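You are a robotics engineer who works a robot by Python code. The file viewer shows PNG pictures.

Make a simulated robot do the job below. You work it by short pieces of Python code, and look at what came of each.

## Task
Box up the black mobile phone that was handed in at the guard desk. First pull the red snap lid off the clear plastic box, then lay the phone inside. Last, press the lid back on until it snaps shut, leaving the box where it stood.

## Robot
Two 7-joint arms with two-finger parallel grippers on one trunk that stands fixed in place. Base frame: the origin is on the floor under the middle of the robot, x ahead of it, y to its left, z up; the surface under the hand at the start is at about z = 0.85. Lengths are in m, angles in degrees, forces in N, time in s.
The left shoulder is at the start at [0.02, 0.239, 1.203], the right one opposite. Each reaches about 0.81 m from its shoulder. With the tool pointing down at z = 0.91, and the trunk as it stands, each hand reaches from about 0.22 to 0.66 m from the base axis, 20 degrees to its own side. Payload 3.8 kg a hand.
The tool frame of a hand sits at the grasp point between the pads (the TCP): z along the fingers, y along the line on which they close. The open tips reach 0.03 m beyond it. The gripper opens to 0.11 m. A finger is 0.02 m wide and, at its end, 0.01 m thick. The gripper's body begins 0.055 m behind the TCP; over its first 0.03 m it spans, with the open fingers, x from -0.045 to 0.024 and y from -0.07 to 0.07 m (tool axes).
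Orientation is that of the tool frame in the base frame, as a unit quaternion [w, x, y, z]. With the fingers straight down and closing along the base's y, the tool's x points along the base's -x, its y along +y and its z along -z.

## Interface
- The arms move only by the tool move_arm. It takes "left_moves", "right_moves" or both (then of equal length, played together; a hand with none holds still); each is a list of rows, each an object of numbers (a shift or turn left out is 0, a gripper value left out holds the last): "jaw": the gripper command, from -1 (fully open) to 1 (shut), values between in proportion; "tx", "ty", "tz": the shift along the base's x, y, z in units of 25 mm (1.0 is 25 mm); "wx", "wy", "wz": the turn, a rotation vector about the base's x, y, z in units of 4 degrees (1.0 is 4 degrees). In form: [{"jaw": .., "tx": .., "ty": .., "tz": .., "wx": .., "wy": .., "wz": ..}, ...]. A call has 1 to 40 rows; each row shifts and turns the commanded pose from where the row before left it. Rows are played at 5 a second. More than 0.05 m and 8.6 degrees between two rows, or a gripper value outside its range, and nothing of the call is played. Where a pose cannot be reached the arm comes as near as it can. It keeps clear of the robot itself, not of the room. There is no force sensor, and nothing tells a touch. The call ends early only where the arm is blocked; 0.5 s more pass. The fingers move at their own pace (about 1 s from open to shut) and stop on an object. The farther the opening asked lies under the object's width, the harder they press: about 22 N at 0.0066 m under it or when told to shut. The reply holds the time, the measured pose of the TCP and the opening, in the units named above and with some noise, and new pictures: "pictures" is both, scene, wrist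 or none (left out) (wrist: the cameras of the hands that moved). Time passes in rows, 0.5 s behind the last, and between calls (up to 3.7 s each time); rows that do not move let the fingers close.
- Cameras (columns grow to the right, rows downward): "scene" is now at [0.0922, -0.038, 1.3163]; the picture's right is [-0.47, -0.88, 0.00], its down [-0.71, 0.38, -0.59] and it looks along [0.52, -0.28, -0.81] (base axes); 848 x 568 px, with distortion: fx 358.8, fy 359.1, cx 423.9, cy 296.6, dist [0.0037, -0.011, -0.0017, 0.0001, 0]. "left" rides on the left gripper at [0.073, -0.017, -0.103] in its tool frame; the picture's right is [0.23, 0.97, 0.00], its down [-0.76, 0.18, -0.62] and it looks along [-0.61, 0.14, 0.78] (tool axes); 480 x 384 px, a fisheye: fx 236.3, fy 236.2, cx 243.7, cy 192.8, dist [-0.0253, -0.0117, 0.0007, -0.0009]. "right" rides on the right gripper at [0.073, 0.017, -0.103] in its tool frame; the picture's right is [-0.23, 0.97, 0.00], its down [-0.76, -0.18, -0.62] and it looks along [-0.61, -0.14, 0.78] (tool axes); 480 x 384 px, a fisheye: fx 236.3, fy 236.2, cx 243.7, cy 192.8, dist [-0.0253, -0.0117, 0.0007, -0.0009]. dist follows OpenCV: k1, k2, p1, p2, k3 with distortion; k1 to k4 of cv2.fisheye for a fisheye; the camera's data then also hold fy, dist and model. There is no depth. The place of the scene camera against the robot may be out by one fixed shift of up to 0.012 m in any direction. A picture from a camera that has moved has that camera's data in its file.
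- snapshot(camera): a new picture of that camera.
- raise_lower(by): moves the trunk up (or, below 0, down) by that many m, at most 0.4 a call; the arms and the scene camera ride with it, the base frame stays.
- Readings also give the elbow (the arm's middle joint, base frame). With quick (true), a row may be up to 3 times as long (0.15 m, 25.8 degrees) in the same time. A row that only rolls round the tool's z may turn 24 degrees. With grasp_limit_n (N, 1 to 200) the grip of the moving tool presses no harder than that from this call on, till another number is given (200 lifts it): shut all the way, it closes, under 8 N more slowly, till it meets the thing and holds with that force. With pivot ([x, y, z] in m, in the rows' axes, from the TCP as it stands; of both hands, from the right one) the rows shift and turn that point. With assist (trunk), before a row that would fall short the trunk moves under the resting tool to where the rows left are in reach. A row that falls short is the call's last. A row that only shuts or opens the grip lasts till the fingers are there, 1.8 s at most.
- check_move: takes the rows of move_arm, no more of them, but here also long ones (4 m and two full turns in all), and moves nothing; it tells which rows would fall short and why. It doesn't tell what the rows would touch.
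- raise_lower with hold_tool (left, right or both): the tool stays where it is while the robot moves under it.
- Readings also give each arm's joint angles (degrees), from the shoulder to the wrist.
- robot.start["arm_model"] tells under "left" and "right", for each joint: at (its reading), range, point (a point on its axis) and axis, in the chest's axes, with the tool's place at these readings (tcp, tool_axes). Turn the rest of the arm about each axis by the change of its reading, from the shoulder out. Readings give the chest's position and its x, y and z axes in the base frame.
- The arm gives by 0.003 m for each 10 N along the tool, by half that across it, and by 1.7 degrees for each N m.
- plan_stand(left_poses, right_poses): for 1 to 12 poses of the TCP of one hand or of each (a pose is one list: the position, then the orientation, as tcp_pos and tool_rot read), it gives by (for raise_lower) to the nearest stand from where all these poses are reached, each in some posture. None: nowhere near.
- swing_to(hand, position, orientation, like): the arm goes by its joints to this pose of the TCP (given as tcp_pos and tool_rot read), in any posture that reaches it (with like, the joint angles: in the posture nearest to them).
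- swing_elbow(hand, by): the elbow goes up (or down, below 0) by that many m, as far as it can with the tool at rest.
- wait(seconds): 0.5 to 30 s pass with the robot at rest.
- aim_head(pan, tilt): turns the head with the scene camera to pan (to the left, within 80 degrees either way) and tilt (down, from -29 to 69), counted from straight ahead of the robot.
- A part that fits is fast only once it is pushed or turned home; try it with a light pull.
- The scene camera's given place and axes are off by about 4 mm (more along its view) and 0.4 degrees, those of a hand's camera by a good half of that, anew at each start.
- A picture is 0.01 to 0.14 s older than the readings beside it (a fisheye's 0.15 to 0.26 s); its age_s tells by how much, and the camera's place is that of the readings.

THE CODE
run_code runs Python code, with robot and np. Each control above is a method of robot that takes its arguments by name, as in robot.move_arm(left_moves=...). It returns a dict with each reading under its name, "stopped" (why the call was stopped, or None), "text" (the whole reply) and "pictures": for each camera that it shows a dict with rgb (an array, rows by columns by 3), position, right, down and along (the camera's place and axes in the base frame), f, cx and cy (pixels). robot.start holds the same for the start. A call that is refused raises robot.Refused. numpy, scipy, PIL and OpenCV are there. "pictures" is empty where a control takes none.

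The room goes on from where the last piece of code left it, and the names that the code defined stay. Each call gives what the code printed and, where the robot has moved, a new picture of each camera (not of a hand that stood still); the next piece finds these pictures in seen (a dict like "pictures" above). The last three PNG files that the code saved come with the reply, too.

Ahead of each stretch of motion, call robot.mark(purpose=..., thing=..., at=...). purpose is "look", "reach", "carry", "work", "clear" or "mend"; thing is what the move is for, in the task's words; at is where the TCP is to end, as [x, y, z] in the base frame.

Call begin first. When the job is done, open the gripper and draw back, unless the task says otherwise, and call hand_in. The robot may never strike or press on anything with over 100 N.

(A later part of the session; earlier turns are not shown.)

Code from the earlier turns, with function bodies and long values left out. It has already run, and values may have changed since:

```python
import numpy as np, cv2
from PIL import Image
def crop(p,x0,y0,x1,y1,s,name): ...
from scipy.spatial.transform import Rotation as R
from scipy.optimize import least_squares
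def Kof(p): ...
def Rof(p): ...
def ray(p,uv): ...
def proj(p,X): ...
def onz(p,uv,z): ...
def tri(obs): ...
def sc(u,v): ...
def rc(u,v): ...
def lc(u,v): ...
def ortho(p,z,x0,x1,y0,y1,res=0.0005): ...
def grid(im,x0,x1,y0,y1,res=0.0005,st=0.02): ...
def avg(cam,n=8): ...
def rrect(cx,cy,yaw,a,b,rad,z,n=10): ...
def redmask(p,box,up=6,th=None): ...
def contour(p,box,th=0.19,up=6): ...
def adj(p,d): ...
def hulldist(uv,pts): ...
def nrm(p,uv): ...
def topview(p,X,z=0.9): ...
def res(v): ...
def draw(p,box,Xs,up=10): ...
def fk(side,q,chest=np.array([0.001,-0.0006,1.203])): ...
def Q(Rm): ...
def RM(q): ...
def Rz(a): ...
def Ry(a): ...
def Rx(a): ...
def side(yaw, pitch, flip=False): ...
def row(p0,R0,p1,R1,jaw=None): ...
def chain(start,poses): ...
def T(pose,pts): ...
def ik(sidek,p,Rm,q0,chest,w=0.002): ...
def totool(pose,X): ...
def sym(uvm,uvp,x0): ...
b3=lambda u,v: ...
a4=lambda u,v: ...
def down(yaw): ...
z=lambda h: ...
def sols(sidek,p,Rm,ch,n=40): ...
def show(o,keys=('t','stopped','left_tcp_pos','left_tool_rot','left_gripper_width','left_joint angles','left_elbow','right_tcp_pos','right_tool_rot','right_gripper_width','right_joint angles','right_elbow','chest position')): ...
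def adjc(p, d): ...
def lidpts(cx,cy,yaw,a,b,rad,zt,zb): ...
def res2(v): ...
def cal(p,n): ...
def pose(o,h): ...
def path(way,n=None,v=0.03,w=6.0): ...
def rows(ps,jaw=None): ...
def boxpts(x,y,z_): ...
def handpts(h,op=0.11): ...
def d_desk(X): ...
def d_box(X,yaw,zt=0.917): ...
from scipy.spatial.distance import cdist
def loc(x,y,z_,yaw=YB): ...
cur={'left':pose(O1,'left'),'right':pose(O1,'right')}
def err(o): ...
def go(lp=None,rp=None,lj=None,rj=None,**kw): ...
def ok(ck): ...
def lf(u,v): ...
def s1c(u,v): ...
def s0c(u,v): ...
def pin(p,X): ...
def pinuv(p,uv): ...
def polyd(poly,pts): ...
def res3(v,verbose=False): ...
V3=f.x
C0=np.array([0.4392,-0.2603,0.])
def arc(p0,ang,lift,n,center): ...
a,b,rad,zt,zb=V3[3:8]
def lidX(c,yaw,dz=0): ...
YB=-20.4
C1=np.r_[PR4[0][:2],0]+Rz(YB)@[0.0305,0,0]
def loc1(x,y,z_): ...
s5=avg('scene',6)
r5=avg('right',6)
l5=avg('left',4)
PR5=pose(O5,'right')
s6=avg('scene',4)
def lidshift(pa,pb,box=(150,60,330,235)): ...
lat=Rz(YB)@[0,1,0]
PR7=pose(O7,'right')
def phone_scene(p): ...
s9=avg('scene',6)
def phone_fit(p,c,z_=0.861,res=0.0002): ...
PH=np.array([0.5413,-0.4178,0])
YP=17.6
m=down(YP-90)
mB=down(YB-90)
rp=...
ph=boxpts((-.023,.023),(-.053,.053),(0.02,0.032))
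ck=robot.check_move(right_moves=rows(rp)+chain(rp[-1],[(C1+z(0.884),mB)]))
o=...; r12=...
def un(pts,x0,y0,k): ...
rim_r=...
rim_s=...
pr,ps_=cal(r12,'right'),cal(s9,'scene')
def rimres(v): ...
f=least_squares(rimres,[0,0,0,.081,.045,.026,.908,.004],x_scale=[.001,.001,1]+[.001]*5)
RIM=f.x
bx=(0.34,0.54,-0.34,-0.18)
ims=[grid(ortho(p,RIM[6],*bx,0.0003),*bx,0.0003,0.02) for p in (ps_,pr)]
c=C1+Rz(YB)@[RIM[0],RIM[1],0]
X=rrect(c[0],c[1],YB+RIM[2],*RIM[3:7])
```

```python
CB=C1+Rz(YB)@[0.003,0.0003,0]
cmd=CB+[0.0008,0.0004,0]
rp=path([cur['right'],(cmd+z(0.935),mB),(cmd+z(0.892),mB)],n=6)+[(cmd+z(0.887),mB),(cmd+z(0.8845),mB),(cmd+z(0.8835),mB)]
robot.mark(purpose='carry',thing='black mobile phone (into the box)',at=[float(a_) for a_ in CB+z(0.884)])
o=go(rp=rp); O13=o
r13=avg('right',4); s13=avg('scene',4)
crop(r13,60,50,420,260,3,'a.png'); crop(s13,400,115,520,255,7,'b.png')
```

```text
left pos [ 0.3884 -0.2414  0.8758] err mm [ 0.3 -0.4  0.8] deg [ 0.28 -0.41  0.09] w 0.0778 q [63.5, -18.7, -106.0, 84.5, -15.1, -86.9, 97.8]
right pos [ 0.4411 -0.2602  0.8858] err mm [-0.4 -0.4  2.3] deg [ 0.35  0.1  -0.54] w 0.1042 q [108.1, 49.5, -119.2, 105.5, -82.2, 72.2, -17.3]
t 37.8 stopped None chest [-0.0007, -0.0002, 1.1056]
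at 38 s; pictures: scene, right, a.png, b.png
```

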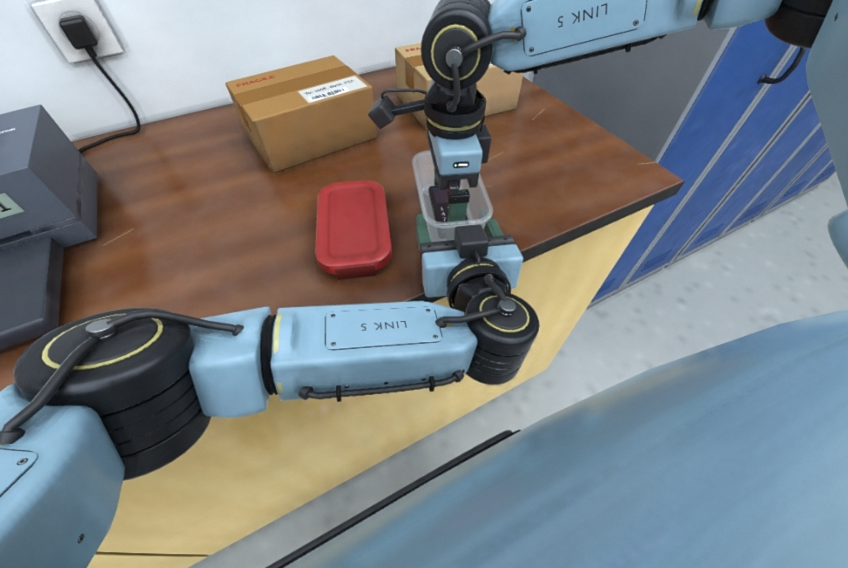

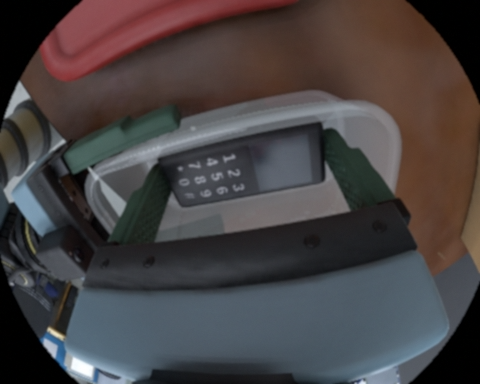

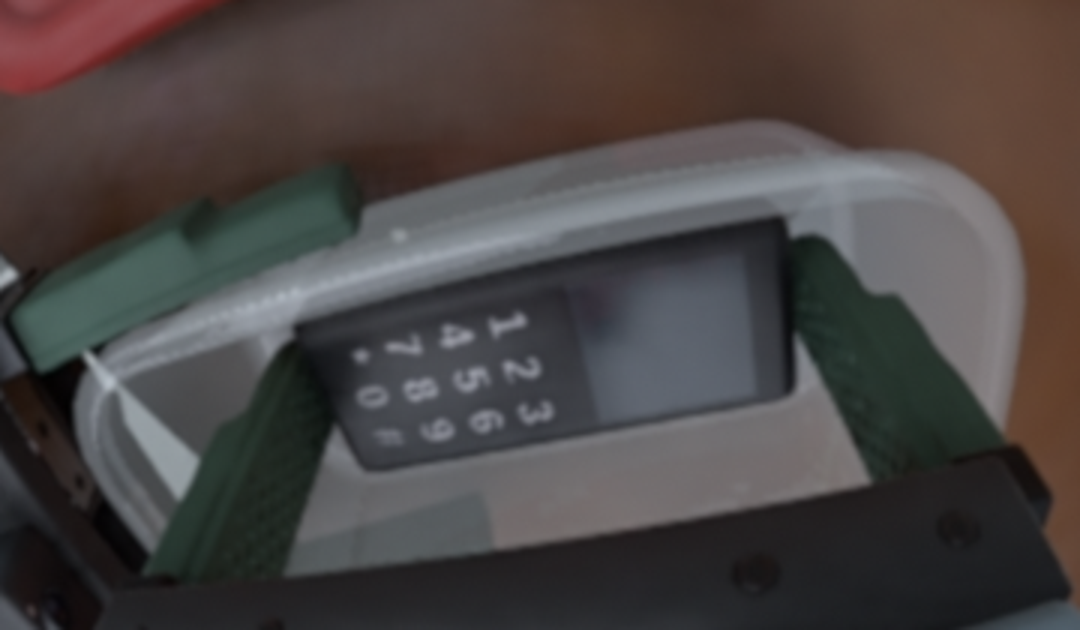

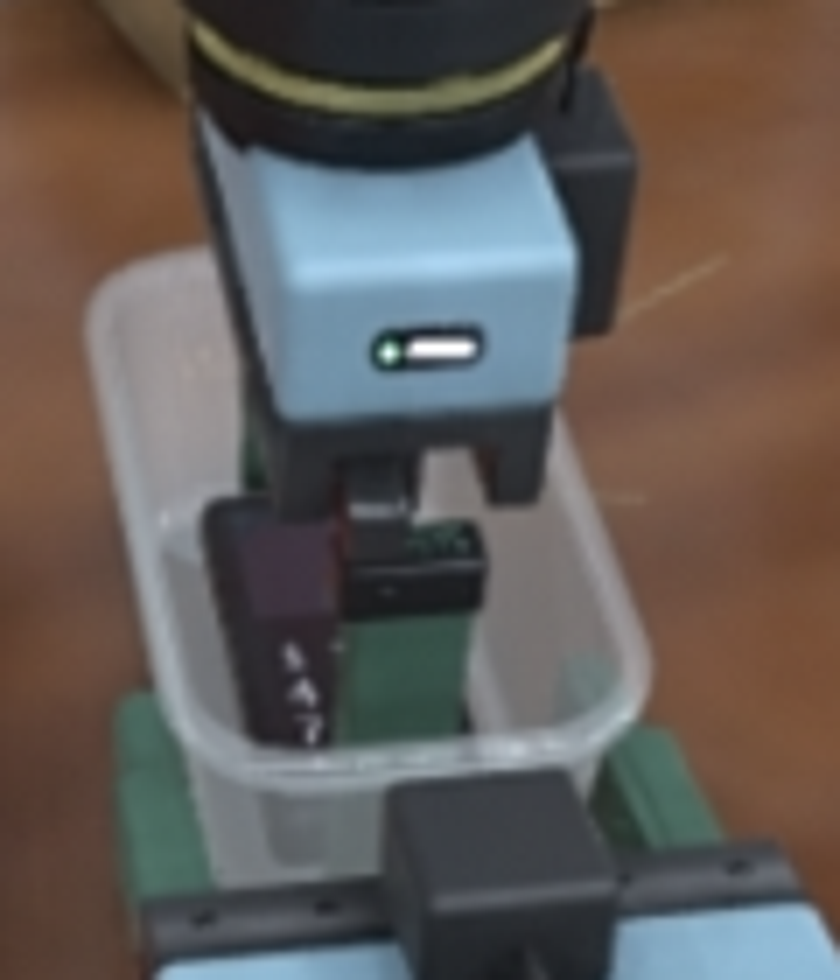

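```python
ax=Rz(YB)@np.array([1.,0,0]); DG=0.032
GL=np.r_[PR7[0][:2],0]+DG*ax
mL=down(YB)
p0=cur['right'][0]
way=[cur['right'],(p0+z(0.04),mB),(np.r_[p0[:2],0.950],mB),(np.r_[p0[:2],0.966]+0.03*lat,down(YB-72)),(GL-0.03*lat+z(0.960),down(YB-25)),(GL+z(0.932),down(YB-3)),(GL+z(0.914),mL)]
rp=path(way,v=0.028,w=7.5)
print(len(rp),[round(float(d_box(T(a_,handpts('right'))+C0-CB,YB,0.908)),3) for a_ in rp])
print(min(cdist(T(a_,handpts('right')),T(cur['left'],handpts('left',0.078))).min() for a_ in rp[3:]))
ck=robot.check_move(right_moves=rows(rp)); print(ck['text'])
if ok(ck):
    robot.mark(purpose='clear',thing='black mobile phone',at=[float(a_) for a_ in np.r_[p0[:2],0.95]])
    o=go(rp=[cur['right']]*2,rj=-1)
    robot.mark(purpose='reach',thing='red snap lid',at=[float(a_) for a_ in GL+z(0.889)])
    o=go(rp=rp); O14=o
    r14=avg('right',6); s14=avg('scene',6); PR14=pose(o,'right')
    Image.fromarray(draw(cal(r14,'right'),(120,10,380,250),lidX(GL,YB,-0.0405),4)).save('a.png')
    crop(s14,300,130,520,290,5,'b.png')
```

```text
21 [0.0, 0.0, 0.0, 0.0, 0.011, 0.02, 0.026, 0.028, 0.028, 0.028, 0.027, 0.026, 0.025, 0.024, 0.023, 0.021, 0.016, 0.015, 0.018, 0.018, 0.018]
0.014310827466588705
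every row is in reach
left pos [ 0.3884 -0.2414  0.8759] err mm [ 0.3 -0.4  0.9] deg [ 0.29 -0.25 -0.07] w 0.0778 q [63.5, -18.7, -106.0, 84.5, -15.1, -86.9, 97.7]
right pos [ 0.4398 -0.2597  0.884 ] err mm [-1.7  0.1  0.5] deg [ 0.35  0.1  -0.54] w 0.1103 q [107.9, 49.4, -119.3, 105.5, -82.4, 72.0, -17.2]
t 38.4 stopped None chest [-0.0006, -0.0002, 1.1055]
left pos [ 0.3884 -0.2415  0.8759] err mm [ 0.3 -0.5  0.9] deg [ 0.29 -0.25 -0.07] w 0.0778 q [63.7, -18.7, -105.8, 84.8, -14.9, -87.1, 97.5]
right pos [ 0.4749 -0.1255  0.9133] err mm [ 0.1  0.9 -0.7] deg [-0.03  0.47 -0.33] w 0.1104 q [103.0, 28.6, -107.9, 93.0, -78.6, 78.3, -97.8]
t 42.7 stopped None chest [-0.0004, -0.0, 1.1015]
at 43 s; pictures: scene, right, a.png, b.png
```

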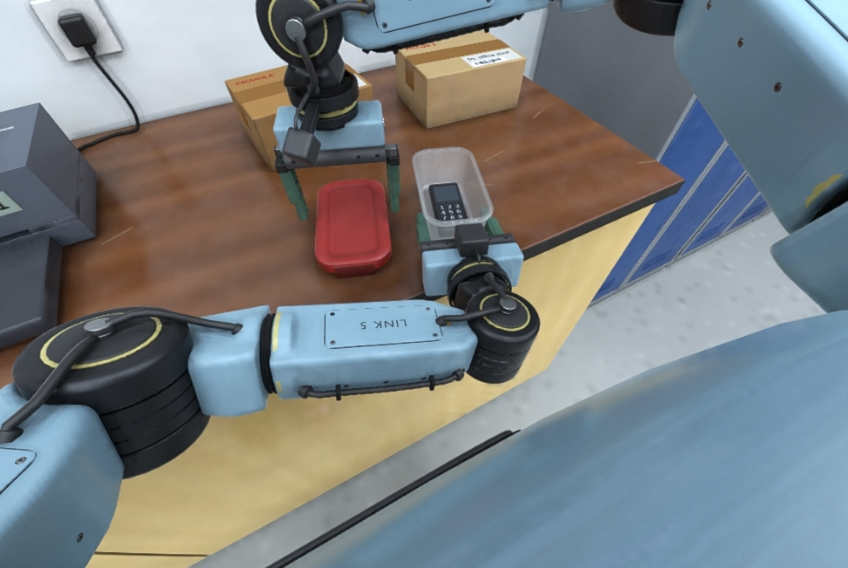

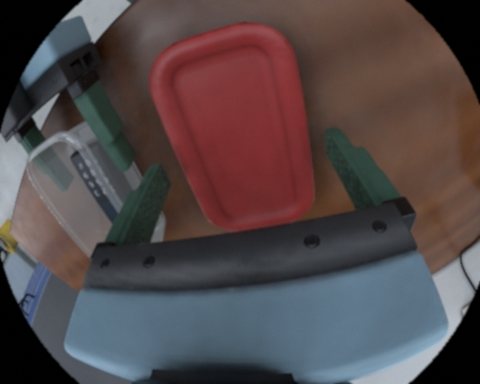

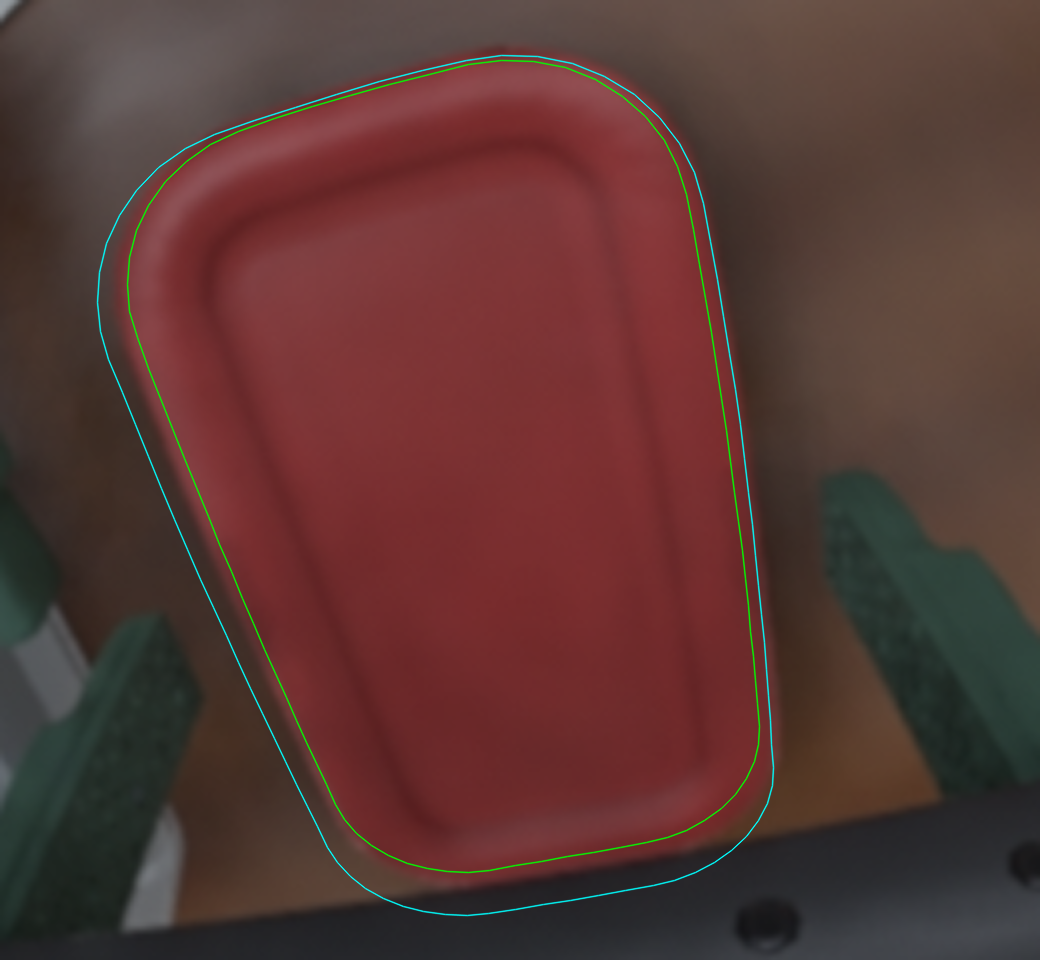

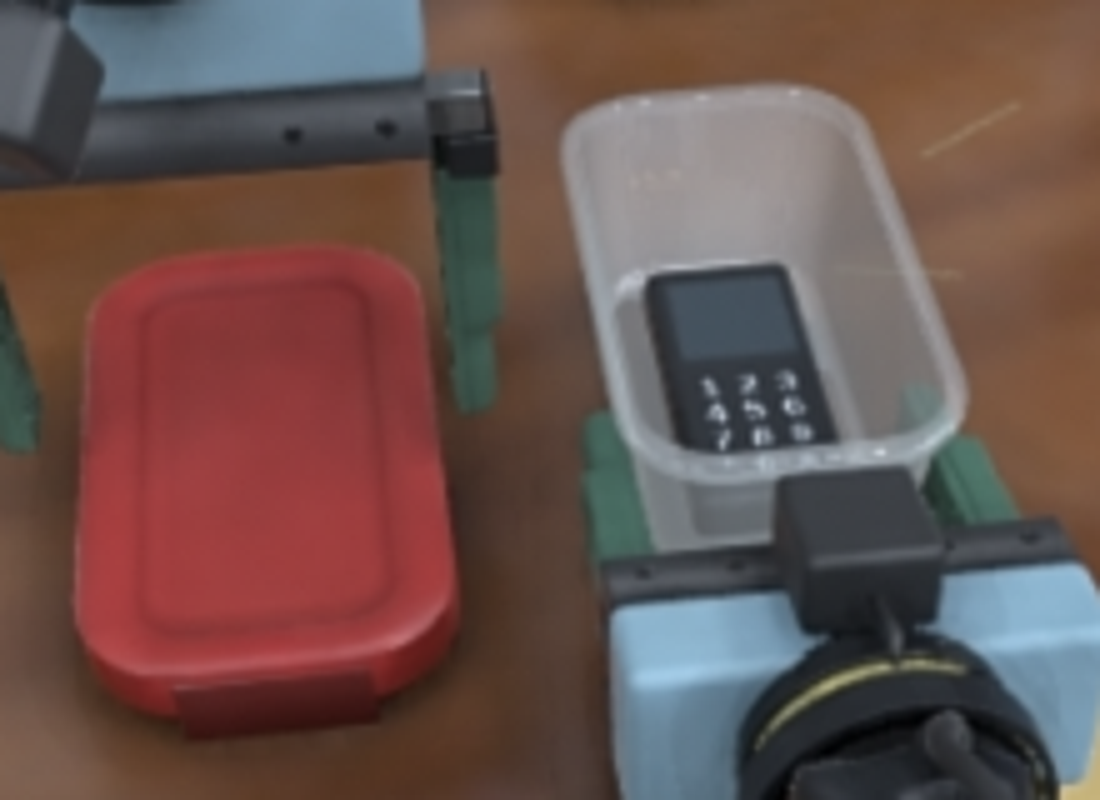

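```python
r14=avg('right',6); s14=avg('scene',6)
def lidfit(obs,c0,dz0,yaw0=YB,fixz=None):
    def f(v):
        X=lidpts(v[0],v[1],v[2],a,b,rad,zt+v[3],zb+v[3]); out=[]
        for p,c in obs:
            px=np.linalg.norm(p['position']-[v[0],v[1],zt+v[3]])/p['f']
            out.append(hulldist(topview(p,X,zt+dz0),onz(p,c,zt+dz0)[:,:2])/px-V3[26])
        if fixz is not None: out.append([(v[3]-dz0)/fixz])
        return np.concatenate(out)
    o=least_squares(f,[c0[0],c0[1],yaw0,dz0],x_scale=[.001,.001,1,.001],loss='soft_l1',f_scale=0.5); return o.x,np.std(o.fun)
c14=contour(r14,(135,10,330,240)); c14=c14[c14[:,1]<212]
print(r14['position'],GL)
print('right',lidfit([(cal(r14,'right'),c14)],GL,-0.0405))
cs14=contour(s14,(305,170,400,285)); cs14=cs14[cs14[:,1]<262]
print('scene',lidfit([(cal(s14,'scene'),cs14)],GL,-0.0405,fixz=0.00005))
# the seated lid as the right camera saw it, in tool axes
c5=contour(r5,(140,55,335,240)); c5=c5[((c5[:,1]<120)|((c5[:,0]<200)&(c5[:,1]<158))|((c5[:,1]>185)&(c5[:,1]<205)))]; c5=c5[~((c5[:,1]<92)&(c5[:,0]>178)&(c5[:,0]<270))]
v5,e5=lidfit([(cal(r5,'right'),c5)],C1,0); print('seated',v5,e5,totool(PR5,[v5[0],v5[1],zb+v5[3]]))
```

```text
[ 0.4138 -0.0817  1.0171] [ 0.4748 -0.1264  0.    ]
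right (array([  0.4747,  -0.1243, -19.751 ,  -0.0467]), np.float64(0.4016552888843969))
scene (array([  0.4722,  -0.126 , -19.7055,  -0.0405]), np.float64(0.44445601494724896))
seated [  0.4391  -0.2616 -20.5765  -0.0011] 0.4784283831555927 [-0.0327 -0.0017  0.0321]
at 43 s; pictures: none, as the robot has not moved
```

```python
GL2=np.array([0.4750,-0.1259,0]); m=down(-19.8)
rp=path([cur['right'],(GL2+z(0.903),m),(GL2+z(0.8895),m)],n=4)
robot.mark(purpose='reach',thing='red snap lid',at=[float(a_) for a_ in GL2+z(0.889)])
o=go(rp=rp+[rp[-1]]*2,rj=[-1]*5+[1]); O15=o; PR15=pose(o,'right')
r15=avg('right',6)
def inhand(p,PR,c0,dz0):
    c=contour(p,(125,5,340,240)); c=c[((c[:,1]<120)|((c[:,0]<200)&(c[:,1]<158))|((c[:,1]>185)&(c[:,1]<205)))]
    v,e=lidfit([(cal(p,'right'),c)],c0,dz0); return v,e,totool(PR,[v[0],v[1],zb+v[3]])
print(inhand(r15,PR15,GL2,-0.0405))
if 0.094<o['right_gripper_width']<0.099:
    CT=np.array([0.4398,-0.2603,0]); mT=down(YB+0.2)
    rp=path([cur['right'],(GL2+z(0.925),m),(GL2-0.025*lat+z(0.962),m),(CT+0.025*lat+z(0.972),mT),(CT+z(0.957),mT)],v=0.026)
    lidp=boxpts((-.087,.087),(-.049,.049),(0.012,0.039))
    print(len(rp),[round(float(d_box(T(a_,np.vstack([handpts('right',0.097),lidp]))+C0-CB,YB,0.908)),3) for a_ in rp])
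    print([round(float(cdist(T(a_,lidp),T(cur['left'],handpts('left',0.078))).min()),3) for a_ in rp])
    ck=robot.check_move(right_moves=rows(rp)); print(ck['text'])
    if ok(ck):
        robot.mark(purpose='carry',thing='red snap lid (back onto the box)',at=[float(a_) for a_ in CT+z(0.935)])
        o=go(rp=rp+[rp[-1]]); O16=o; PR16=pose(o,'right')
        r16=avg('right',6); s16=avg('scene',6); print(inhand(r16,PR16,CT,0.027))
        crop(s16,390,110,540,270,6,'a.png')
```

```text
left pos [ 0.3884 -0.2415  0.8759] err mm [ 0.3 -0.5  0.9] deg [ 0.29 -0.25 -0.07] w 0.0778 q [63.7, -18.7, -105.8, 84.8, -14.9, -87.1, 97.5]
right pos [ 0.474  -0.1256  0.8899] err mm [-1.   0.3  0.4] deg [ 0.13  0.09 -0.59] w 0.0972 q [100.6, 28.5, -108.8, 93.2, -81.0, 75.8, -97.7]
t 44.8 stopped None chest [-0.0005, -0.0, 1.1015]
(array([  0.4755,  -0.1236, -20.5297,  -0.041 ]), np.float64(0.41054516815505004), array([-0.0008,  0.0024,  0.031 ]))
12 [0.025, 0.025, 0.025, 0.024, 0.019, 0.019, 0.021, 0.023, 0.025, 0.023, 0.014, 0.01]
[0.023, 0.023, 0.02, 0.019, 0.005, 0.012, 0.005, 0.01, 0.014, 0.015, 0.015, 0.015]
every row is in reach
left pos [ 0.3884 -0.2414  0.8758] err mm [ 0.3 -0.4  0.8] deg [ 0.29 -0.25 -0.07] w 0.0778 q [63.6, -18.6, -105.9, 84.8, -15.0, -87.0, 97.6]
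right pos [ 0.4375 -0.2608  0.957 ] err mm [-2.3 -0.5  0. ] deg [ 0.25  0.07 -0.19] w 0.0972 q [110.2, 51.8, -108.6, 105.7, -78.5, 84.2, -108.4]
t 47.4 stopped None chest [0.0002, -0.0006, 1.1029]
(array([  0.4388,  -0.2602, -20.6011,   0.0247]), np.float64(0.5451921692787393), array([-0.0011,  0.0009,  0.0323]))
at 47 s; pictures: scene, right, a.png
```

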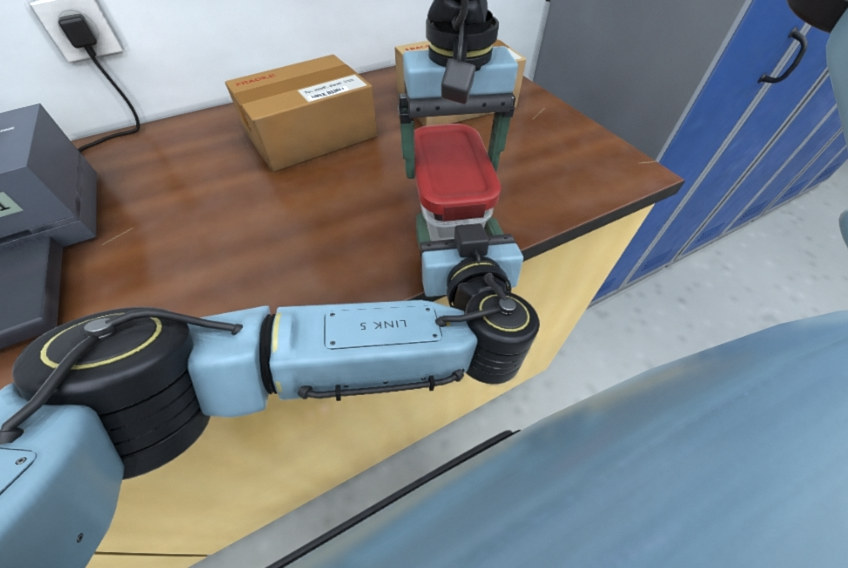

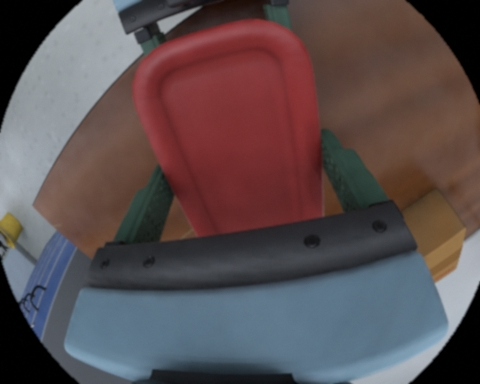

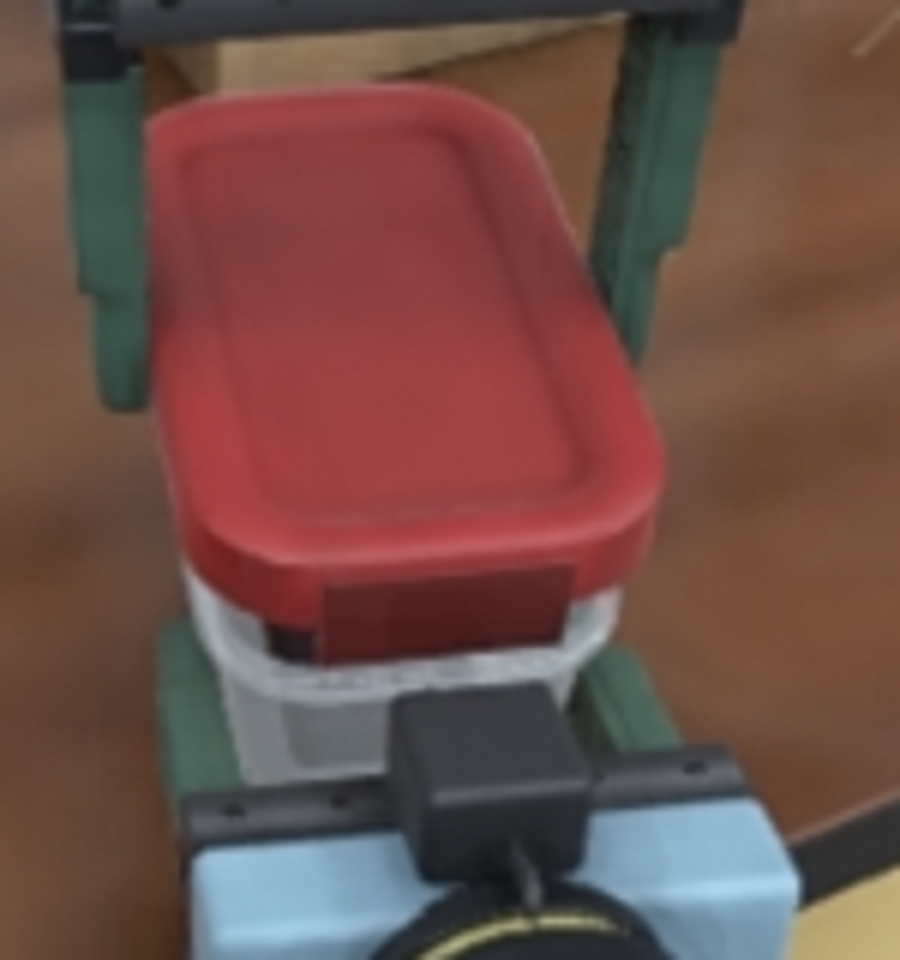

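```python
CT=np.array([0.4400,-0.2594,0])
rp=[cur['right']]+[(CT+z(h),mT) for h in (0.954,0.949,0.944,0.941,0.940)]
robot.mark(purpose='carry',thing='red snap lid (back onto the box)',at=[float(a_) for a_ in CT+z(0.935)])
o=go(rp=rp); O17=o; PR17=pose(o,'right')
r17=avg('right',4); s17=avg('scene',6); print(inhand(r17,PR17,CT,0.01))
ims=[cv2.resize(p['rgb'][135:250,400:520],None,fx=6,fy=6,interpolation=cv2.INTER_CUBIC) for p in (s5,s17)]
Image.fromarray(np.hstack(ims)).save('a.png')
```

```text
left pos [ 0.3884 -0.2414  0.8758] err mm [ 0.3 -0.4  0.8] deg [ 0.29 -0.25 -0.07] w 0.0778 q [63.6, -18.6, -105.8, 84.7, -15.0, -87.0, 97.6]
right pos [ 0.439  -0.2593  0.9399] err mm [-1.   0.1 -0.1] deg [ 0.27  0.19 -0.31] w 0.0972 q [108.3, 51.7, -109.2, 105.9, -80.1, 82.5, -108.0]
t 48.6 stopped None chest [0.0002, -0.0006, 1.1029]
(array([  0.4394,  -0.2598, -20.6644,   0.0088]), np.float64(0.5001941696261888), array([-0.0006, -0.0004,  0.0311]))
at 49 s; pictures: scene, right, a.png
```

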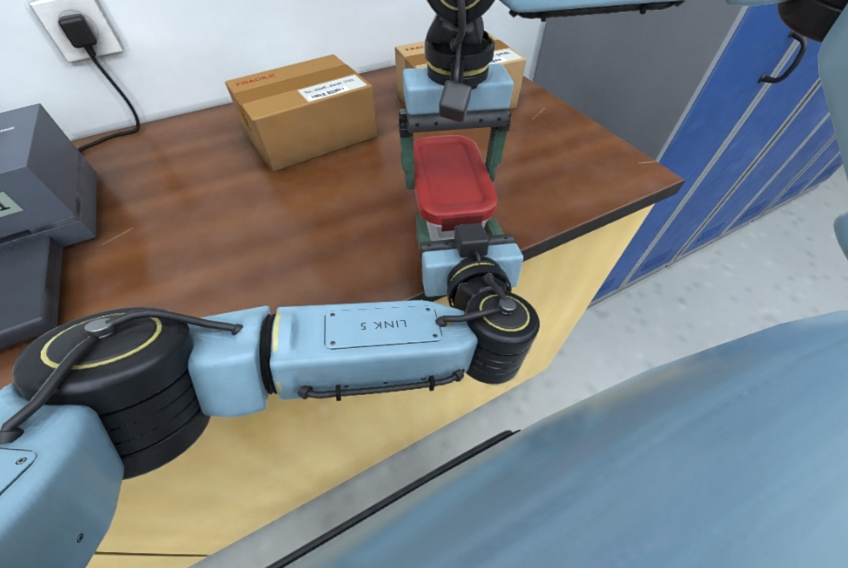

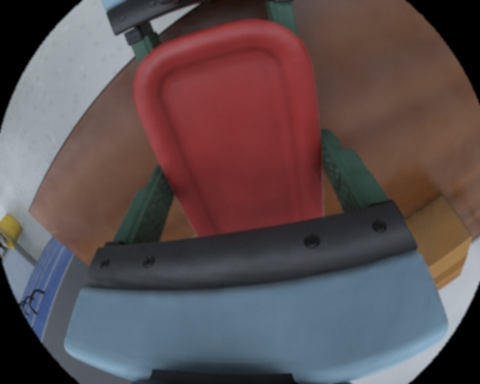

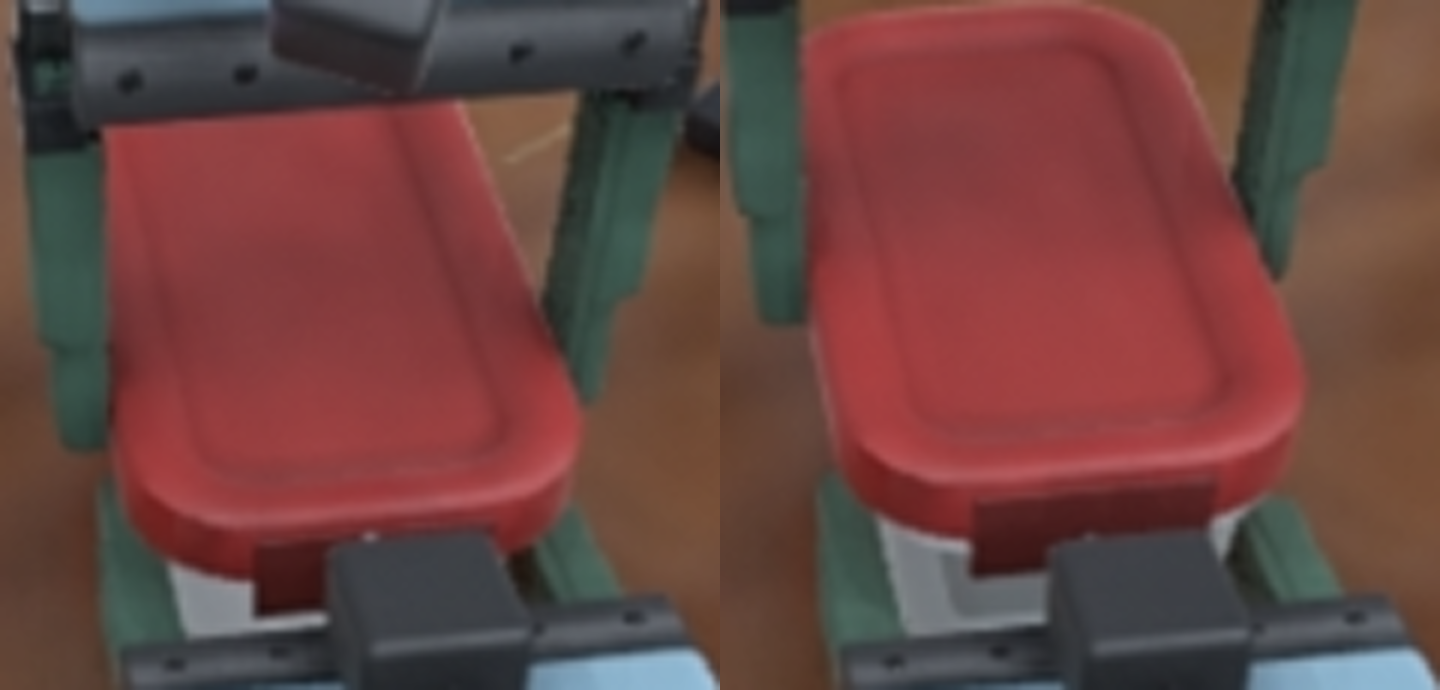

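```python
CT2=CT+[0.0002,-0.0005,0]
rp=[cur['right']]+[(CT2+z(h),mT) for h in (0.937,0.934,0.931,0.928,0.925,0.9225,0.9212,0.9212)]
robot.mark(purpose='work',thing='red snap lid (press it home)',at=[float(a_) for a_ in CT2+z(0.930)])
o=go(rp=rp); O18=o; PR18=pose(o,'right')
r18=avg('right',4); s18=avg('scene',6); l18=avg('left',4); print(inhand(r18,PR18,CT,0.0))
ims=[cv2.resize(p['rgb'][135:250,400:520],None,fx=6,fy=6,interpolation=cv2.INTER_CUBIC) for p in (s5,s18)]
Image.fromarray(np.hstack(ims)).save('a.png')
ims=[cv2.resize(p['rgb'][140:260,100:380],None,fx=4,fy=4,interpolation=cv2.INTER_CUBIC) for p in (l5,l18)]
Image.fromarray(np.clip(np.vstack(ims).astype(float)*1.8,0,255).astype(np.uint8)).save('b.png')
print(s5['position'],s18['position'])
```

```text
left pos [ 0.3884 -0.2414  0.8758] err mm [ 0.3 -0.4  0.8] deg [ 0.38 -0.26  0.01] w 0.0778 q [63.6, -18.7, -105.9, 84.6, -15.0, -86.8, 97.6]
right pos [ 0.4384 -0.2591  0.93  ] err mm [-1.8  0.8  8.8] deg [ 0.11 -0.02 -0.08] w 0.0976 q [107.0, 51.6, -109.4, 105.9, -81.4, 81.6, -107.8]
t 50.3 stopped None chest [-0.0007, 0.0015, 1.1038]
(array([  0.4394,  -0.2608, -20.8874,   0.007 ]), np.float64(0.7261804078972149), array([-0.0015, -0.0013,  0.023 ]))
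[ 0.0923 -0.038   1.2166] [ 0.0912 -0.0374  1.2162]
at 50 s; pictures: scene, right, a.png, b.png
```

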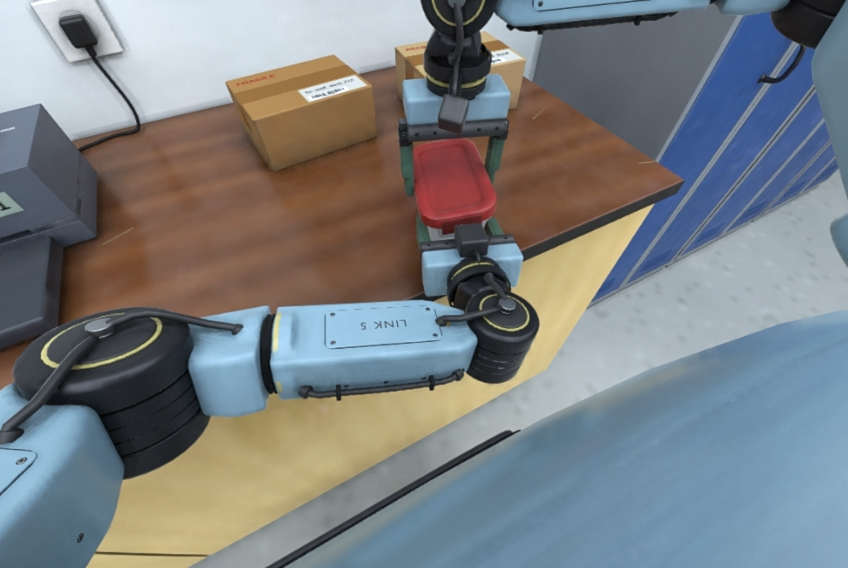

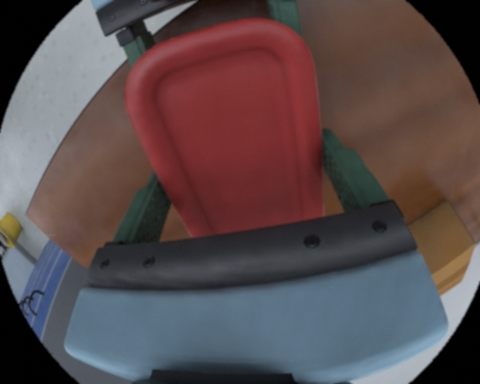

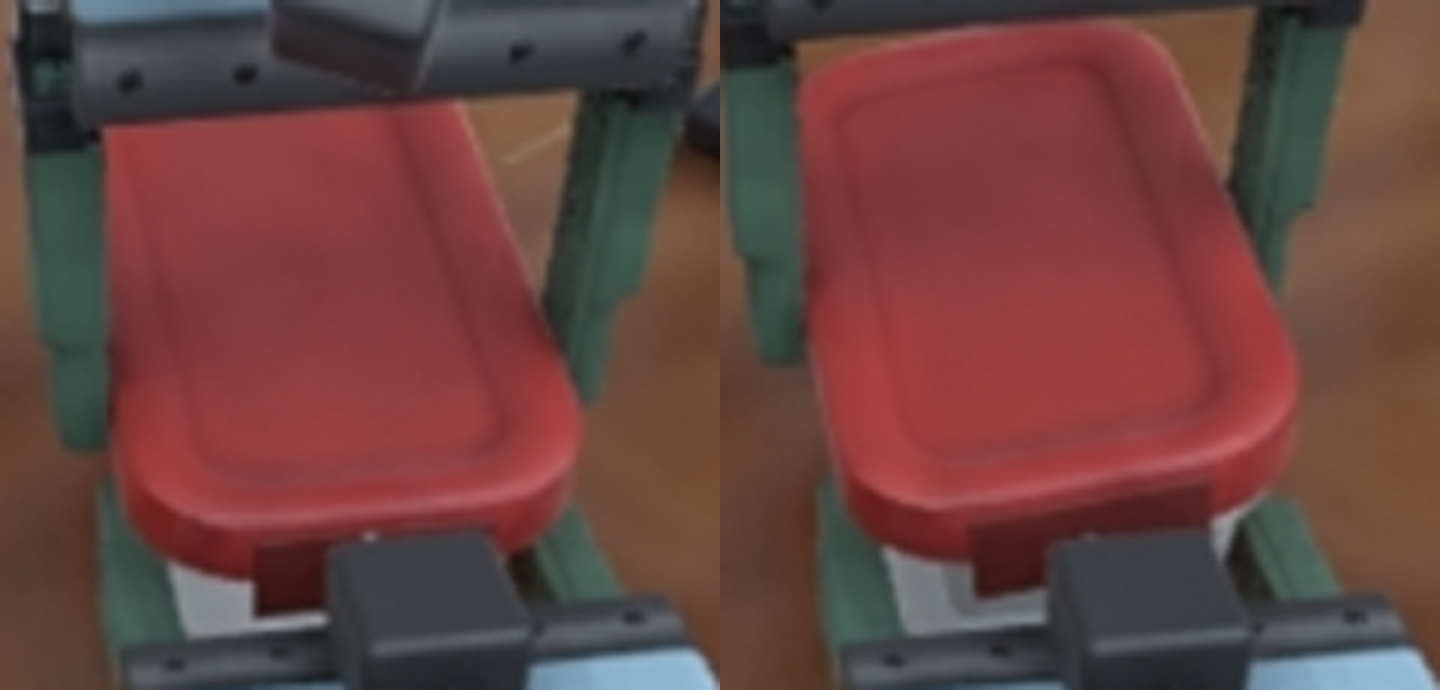

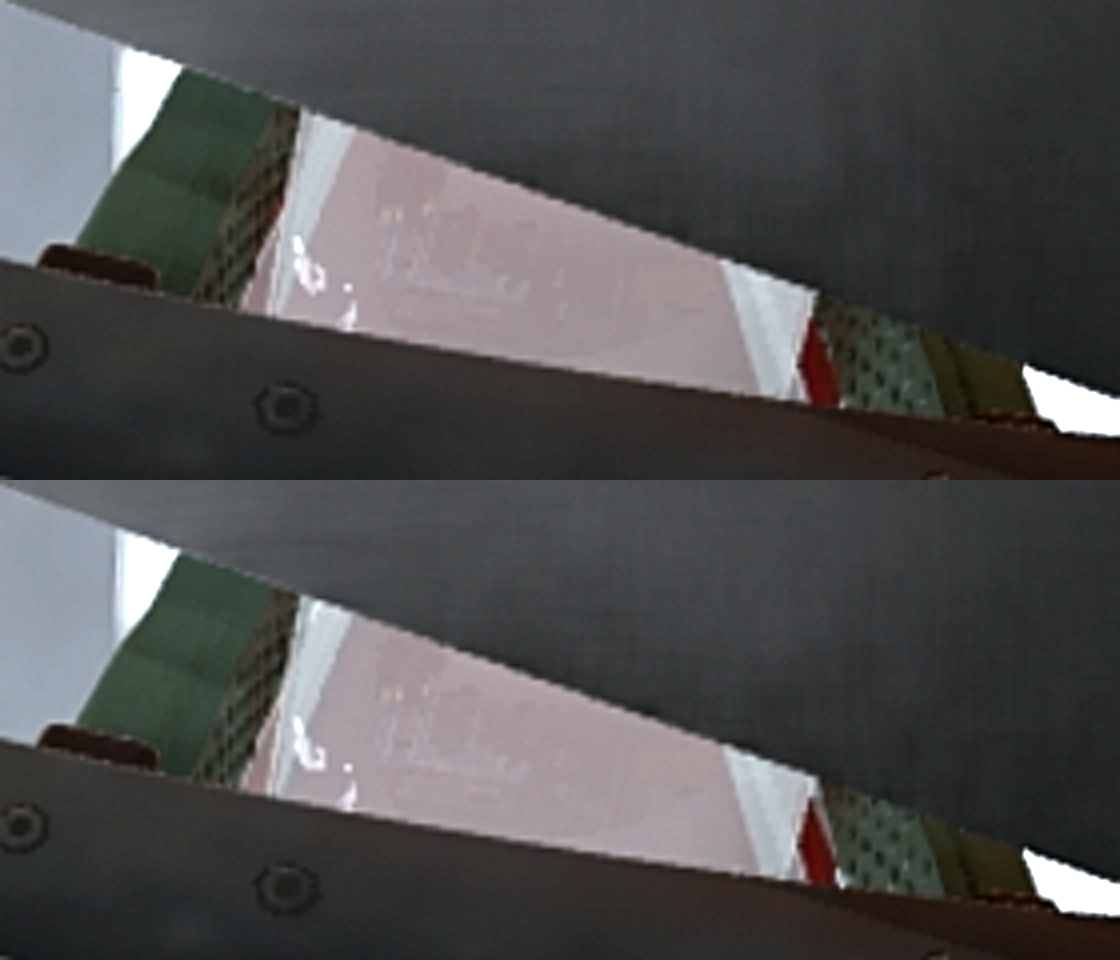

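```python
for nm,p,PR in (('5',r5,PR5),('15',r15,PR15),('16',r16,PR16),('17',r17,PR17),('18',r18,PR18)):
    print(nm,totool(PR,p['position']),np.degrees(R.from_matrix(Rof(p)@PR[1]@(Rof(r5)@PR5[1]).T).as_rotvec()).round(2))
def reg(pa,pb,box):
    x0,y0,x1,y1=box
    A=cv2.cvtColor(pa['rgb'][y0:y1,x0:x1],cv2.COLOR_RGB2GRAY).astype(np.float32); B=cv2.cvtColor(pb['rgb'][y0:y1,x0:x1],cv2.COLOR_RGB2GRAY).astype(np.float32)
    W=np.eye(2,3,dtype=np.float32); _,W=cv2.findTransformECC(A,B,W,cv2.MOTION_TRANSLATION,(3,100,1e-6),None,1); return W[:,2]
for nm,p in (('6',s6),('9',s9),('16',s16),('17',s17),('18',s18)):
    print(nm,'left hand',reg(s5,p,(415,238,525,300)),'desk corner',reg(s5,p,(620,160,700,215)),'carton',reg(s5,p,(225,75,300,175)),p['position'])
k=10
ims=[cv2.resize(p['rgb'][130:245,405:505],None,fx=k,fy=k,interpolation=cv2.INTER_CUBIC) for p in (s5,s17,s18)]
for i,im in enumerate(ims): Image.fromarray(np.clip(im.astype(float)*1.25,0,255).astype(np.uint8)).save('abc'[i]+'.png')
```

```text
5 [ 0.0705  0.0159 -0.1024] [0. 0. 0.]
15 [ 0.0724  0.0188 -0.1023] [-0.23 -0.3   0.03]
16 [ 0.0718  0.018  -0.1014] [-0.08 -0.14  0.16]
17 [ 0.0724  0.0165 -0.1025] [-0.04 -0.22  0.14]
18 [ 0.0715  0.0172 -0.103 ] [ 0.08 -0.09  0.02]
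6 left hand [-0.2124  0.1155] desk corner [-0.0573 -0.0179] carton [0.1362 0.0262] [ 0.0921 -0.0379  1.2167]
9 left hand [-0.1457  0.6158] desk corner [-0.2459  0.3307] carton [0.2501 0.4797] [ 0.092  -0.0378  1.2174]
16 left hand [-0.113  -0.1313] desk corner [ 0.1744 -0.3551] carton [-0.1075 -0.323 ] [ 0.092  -0.0379  1.216 ]
17 left hand [-0.0574 -0.1255] desk corner [ 0.1594 -0.3095] carton [-0.12   -0.3222] [ 0.0921 -0.0379  1.216 ]
18 left hand [-0.1835 -0.3075] desk corner [-0.0598 -0.3295] carton [ 0.2809 -0.1801] [ 0.0912 -0.0374  1.2162]
at 50 s; pictures: a.png, b.png, c.png
```

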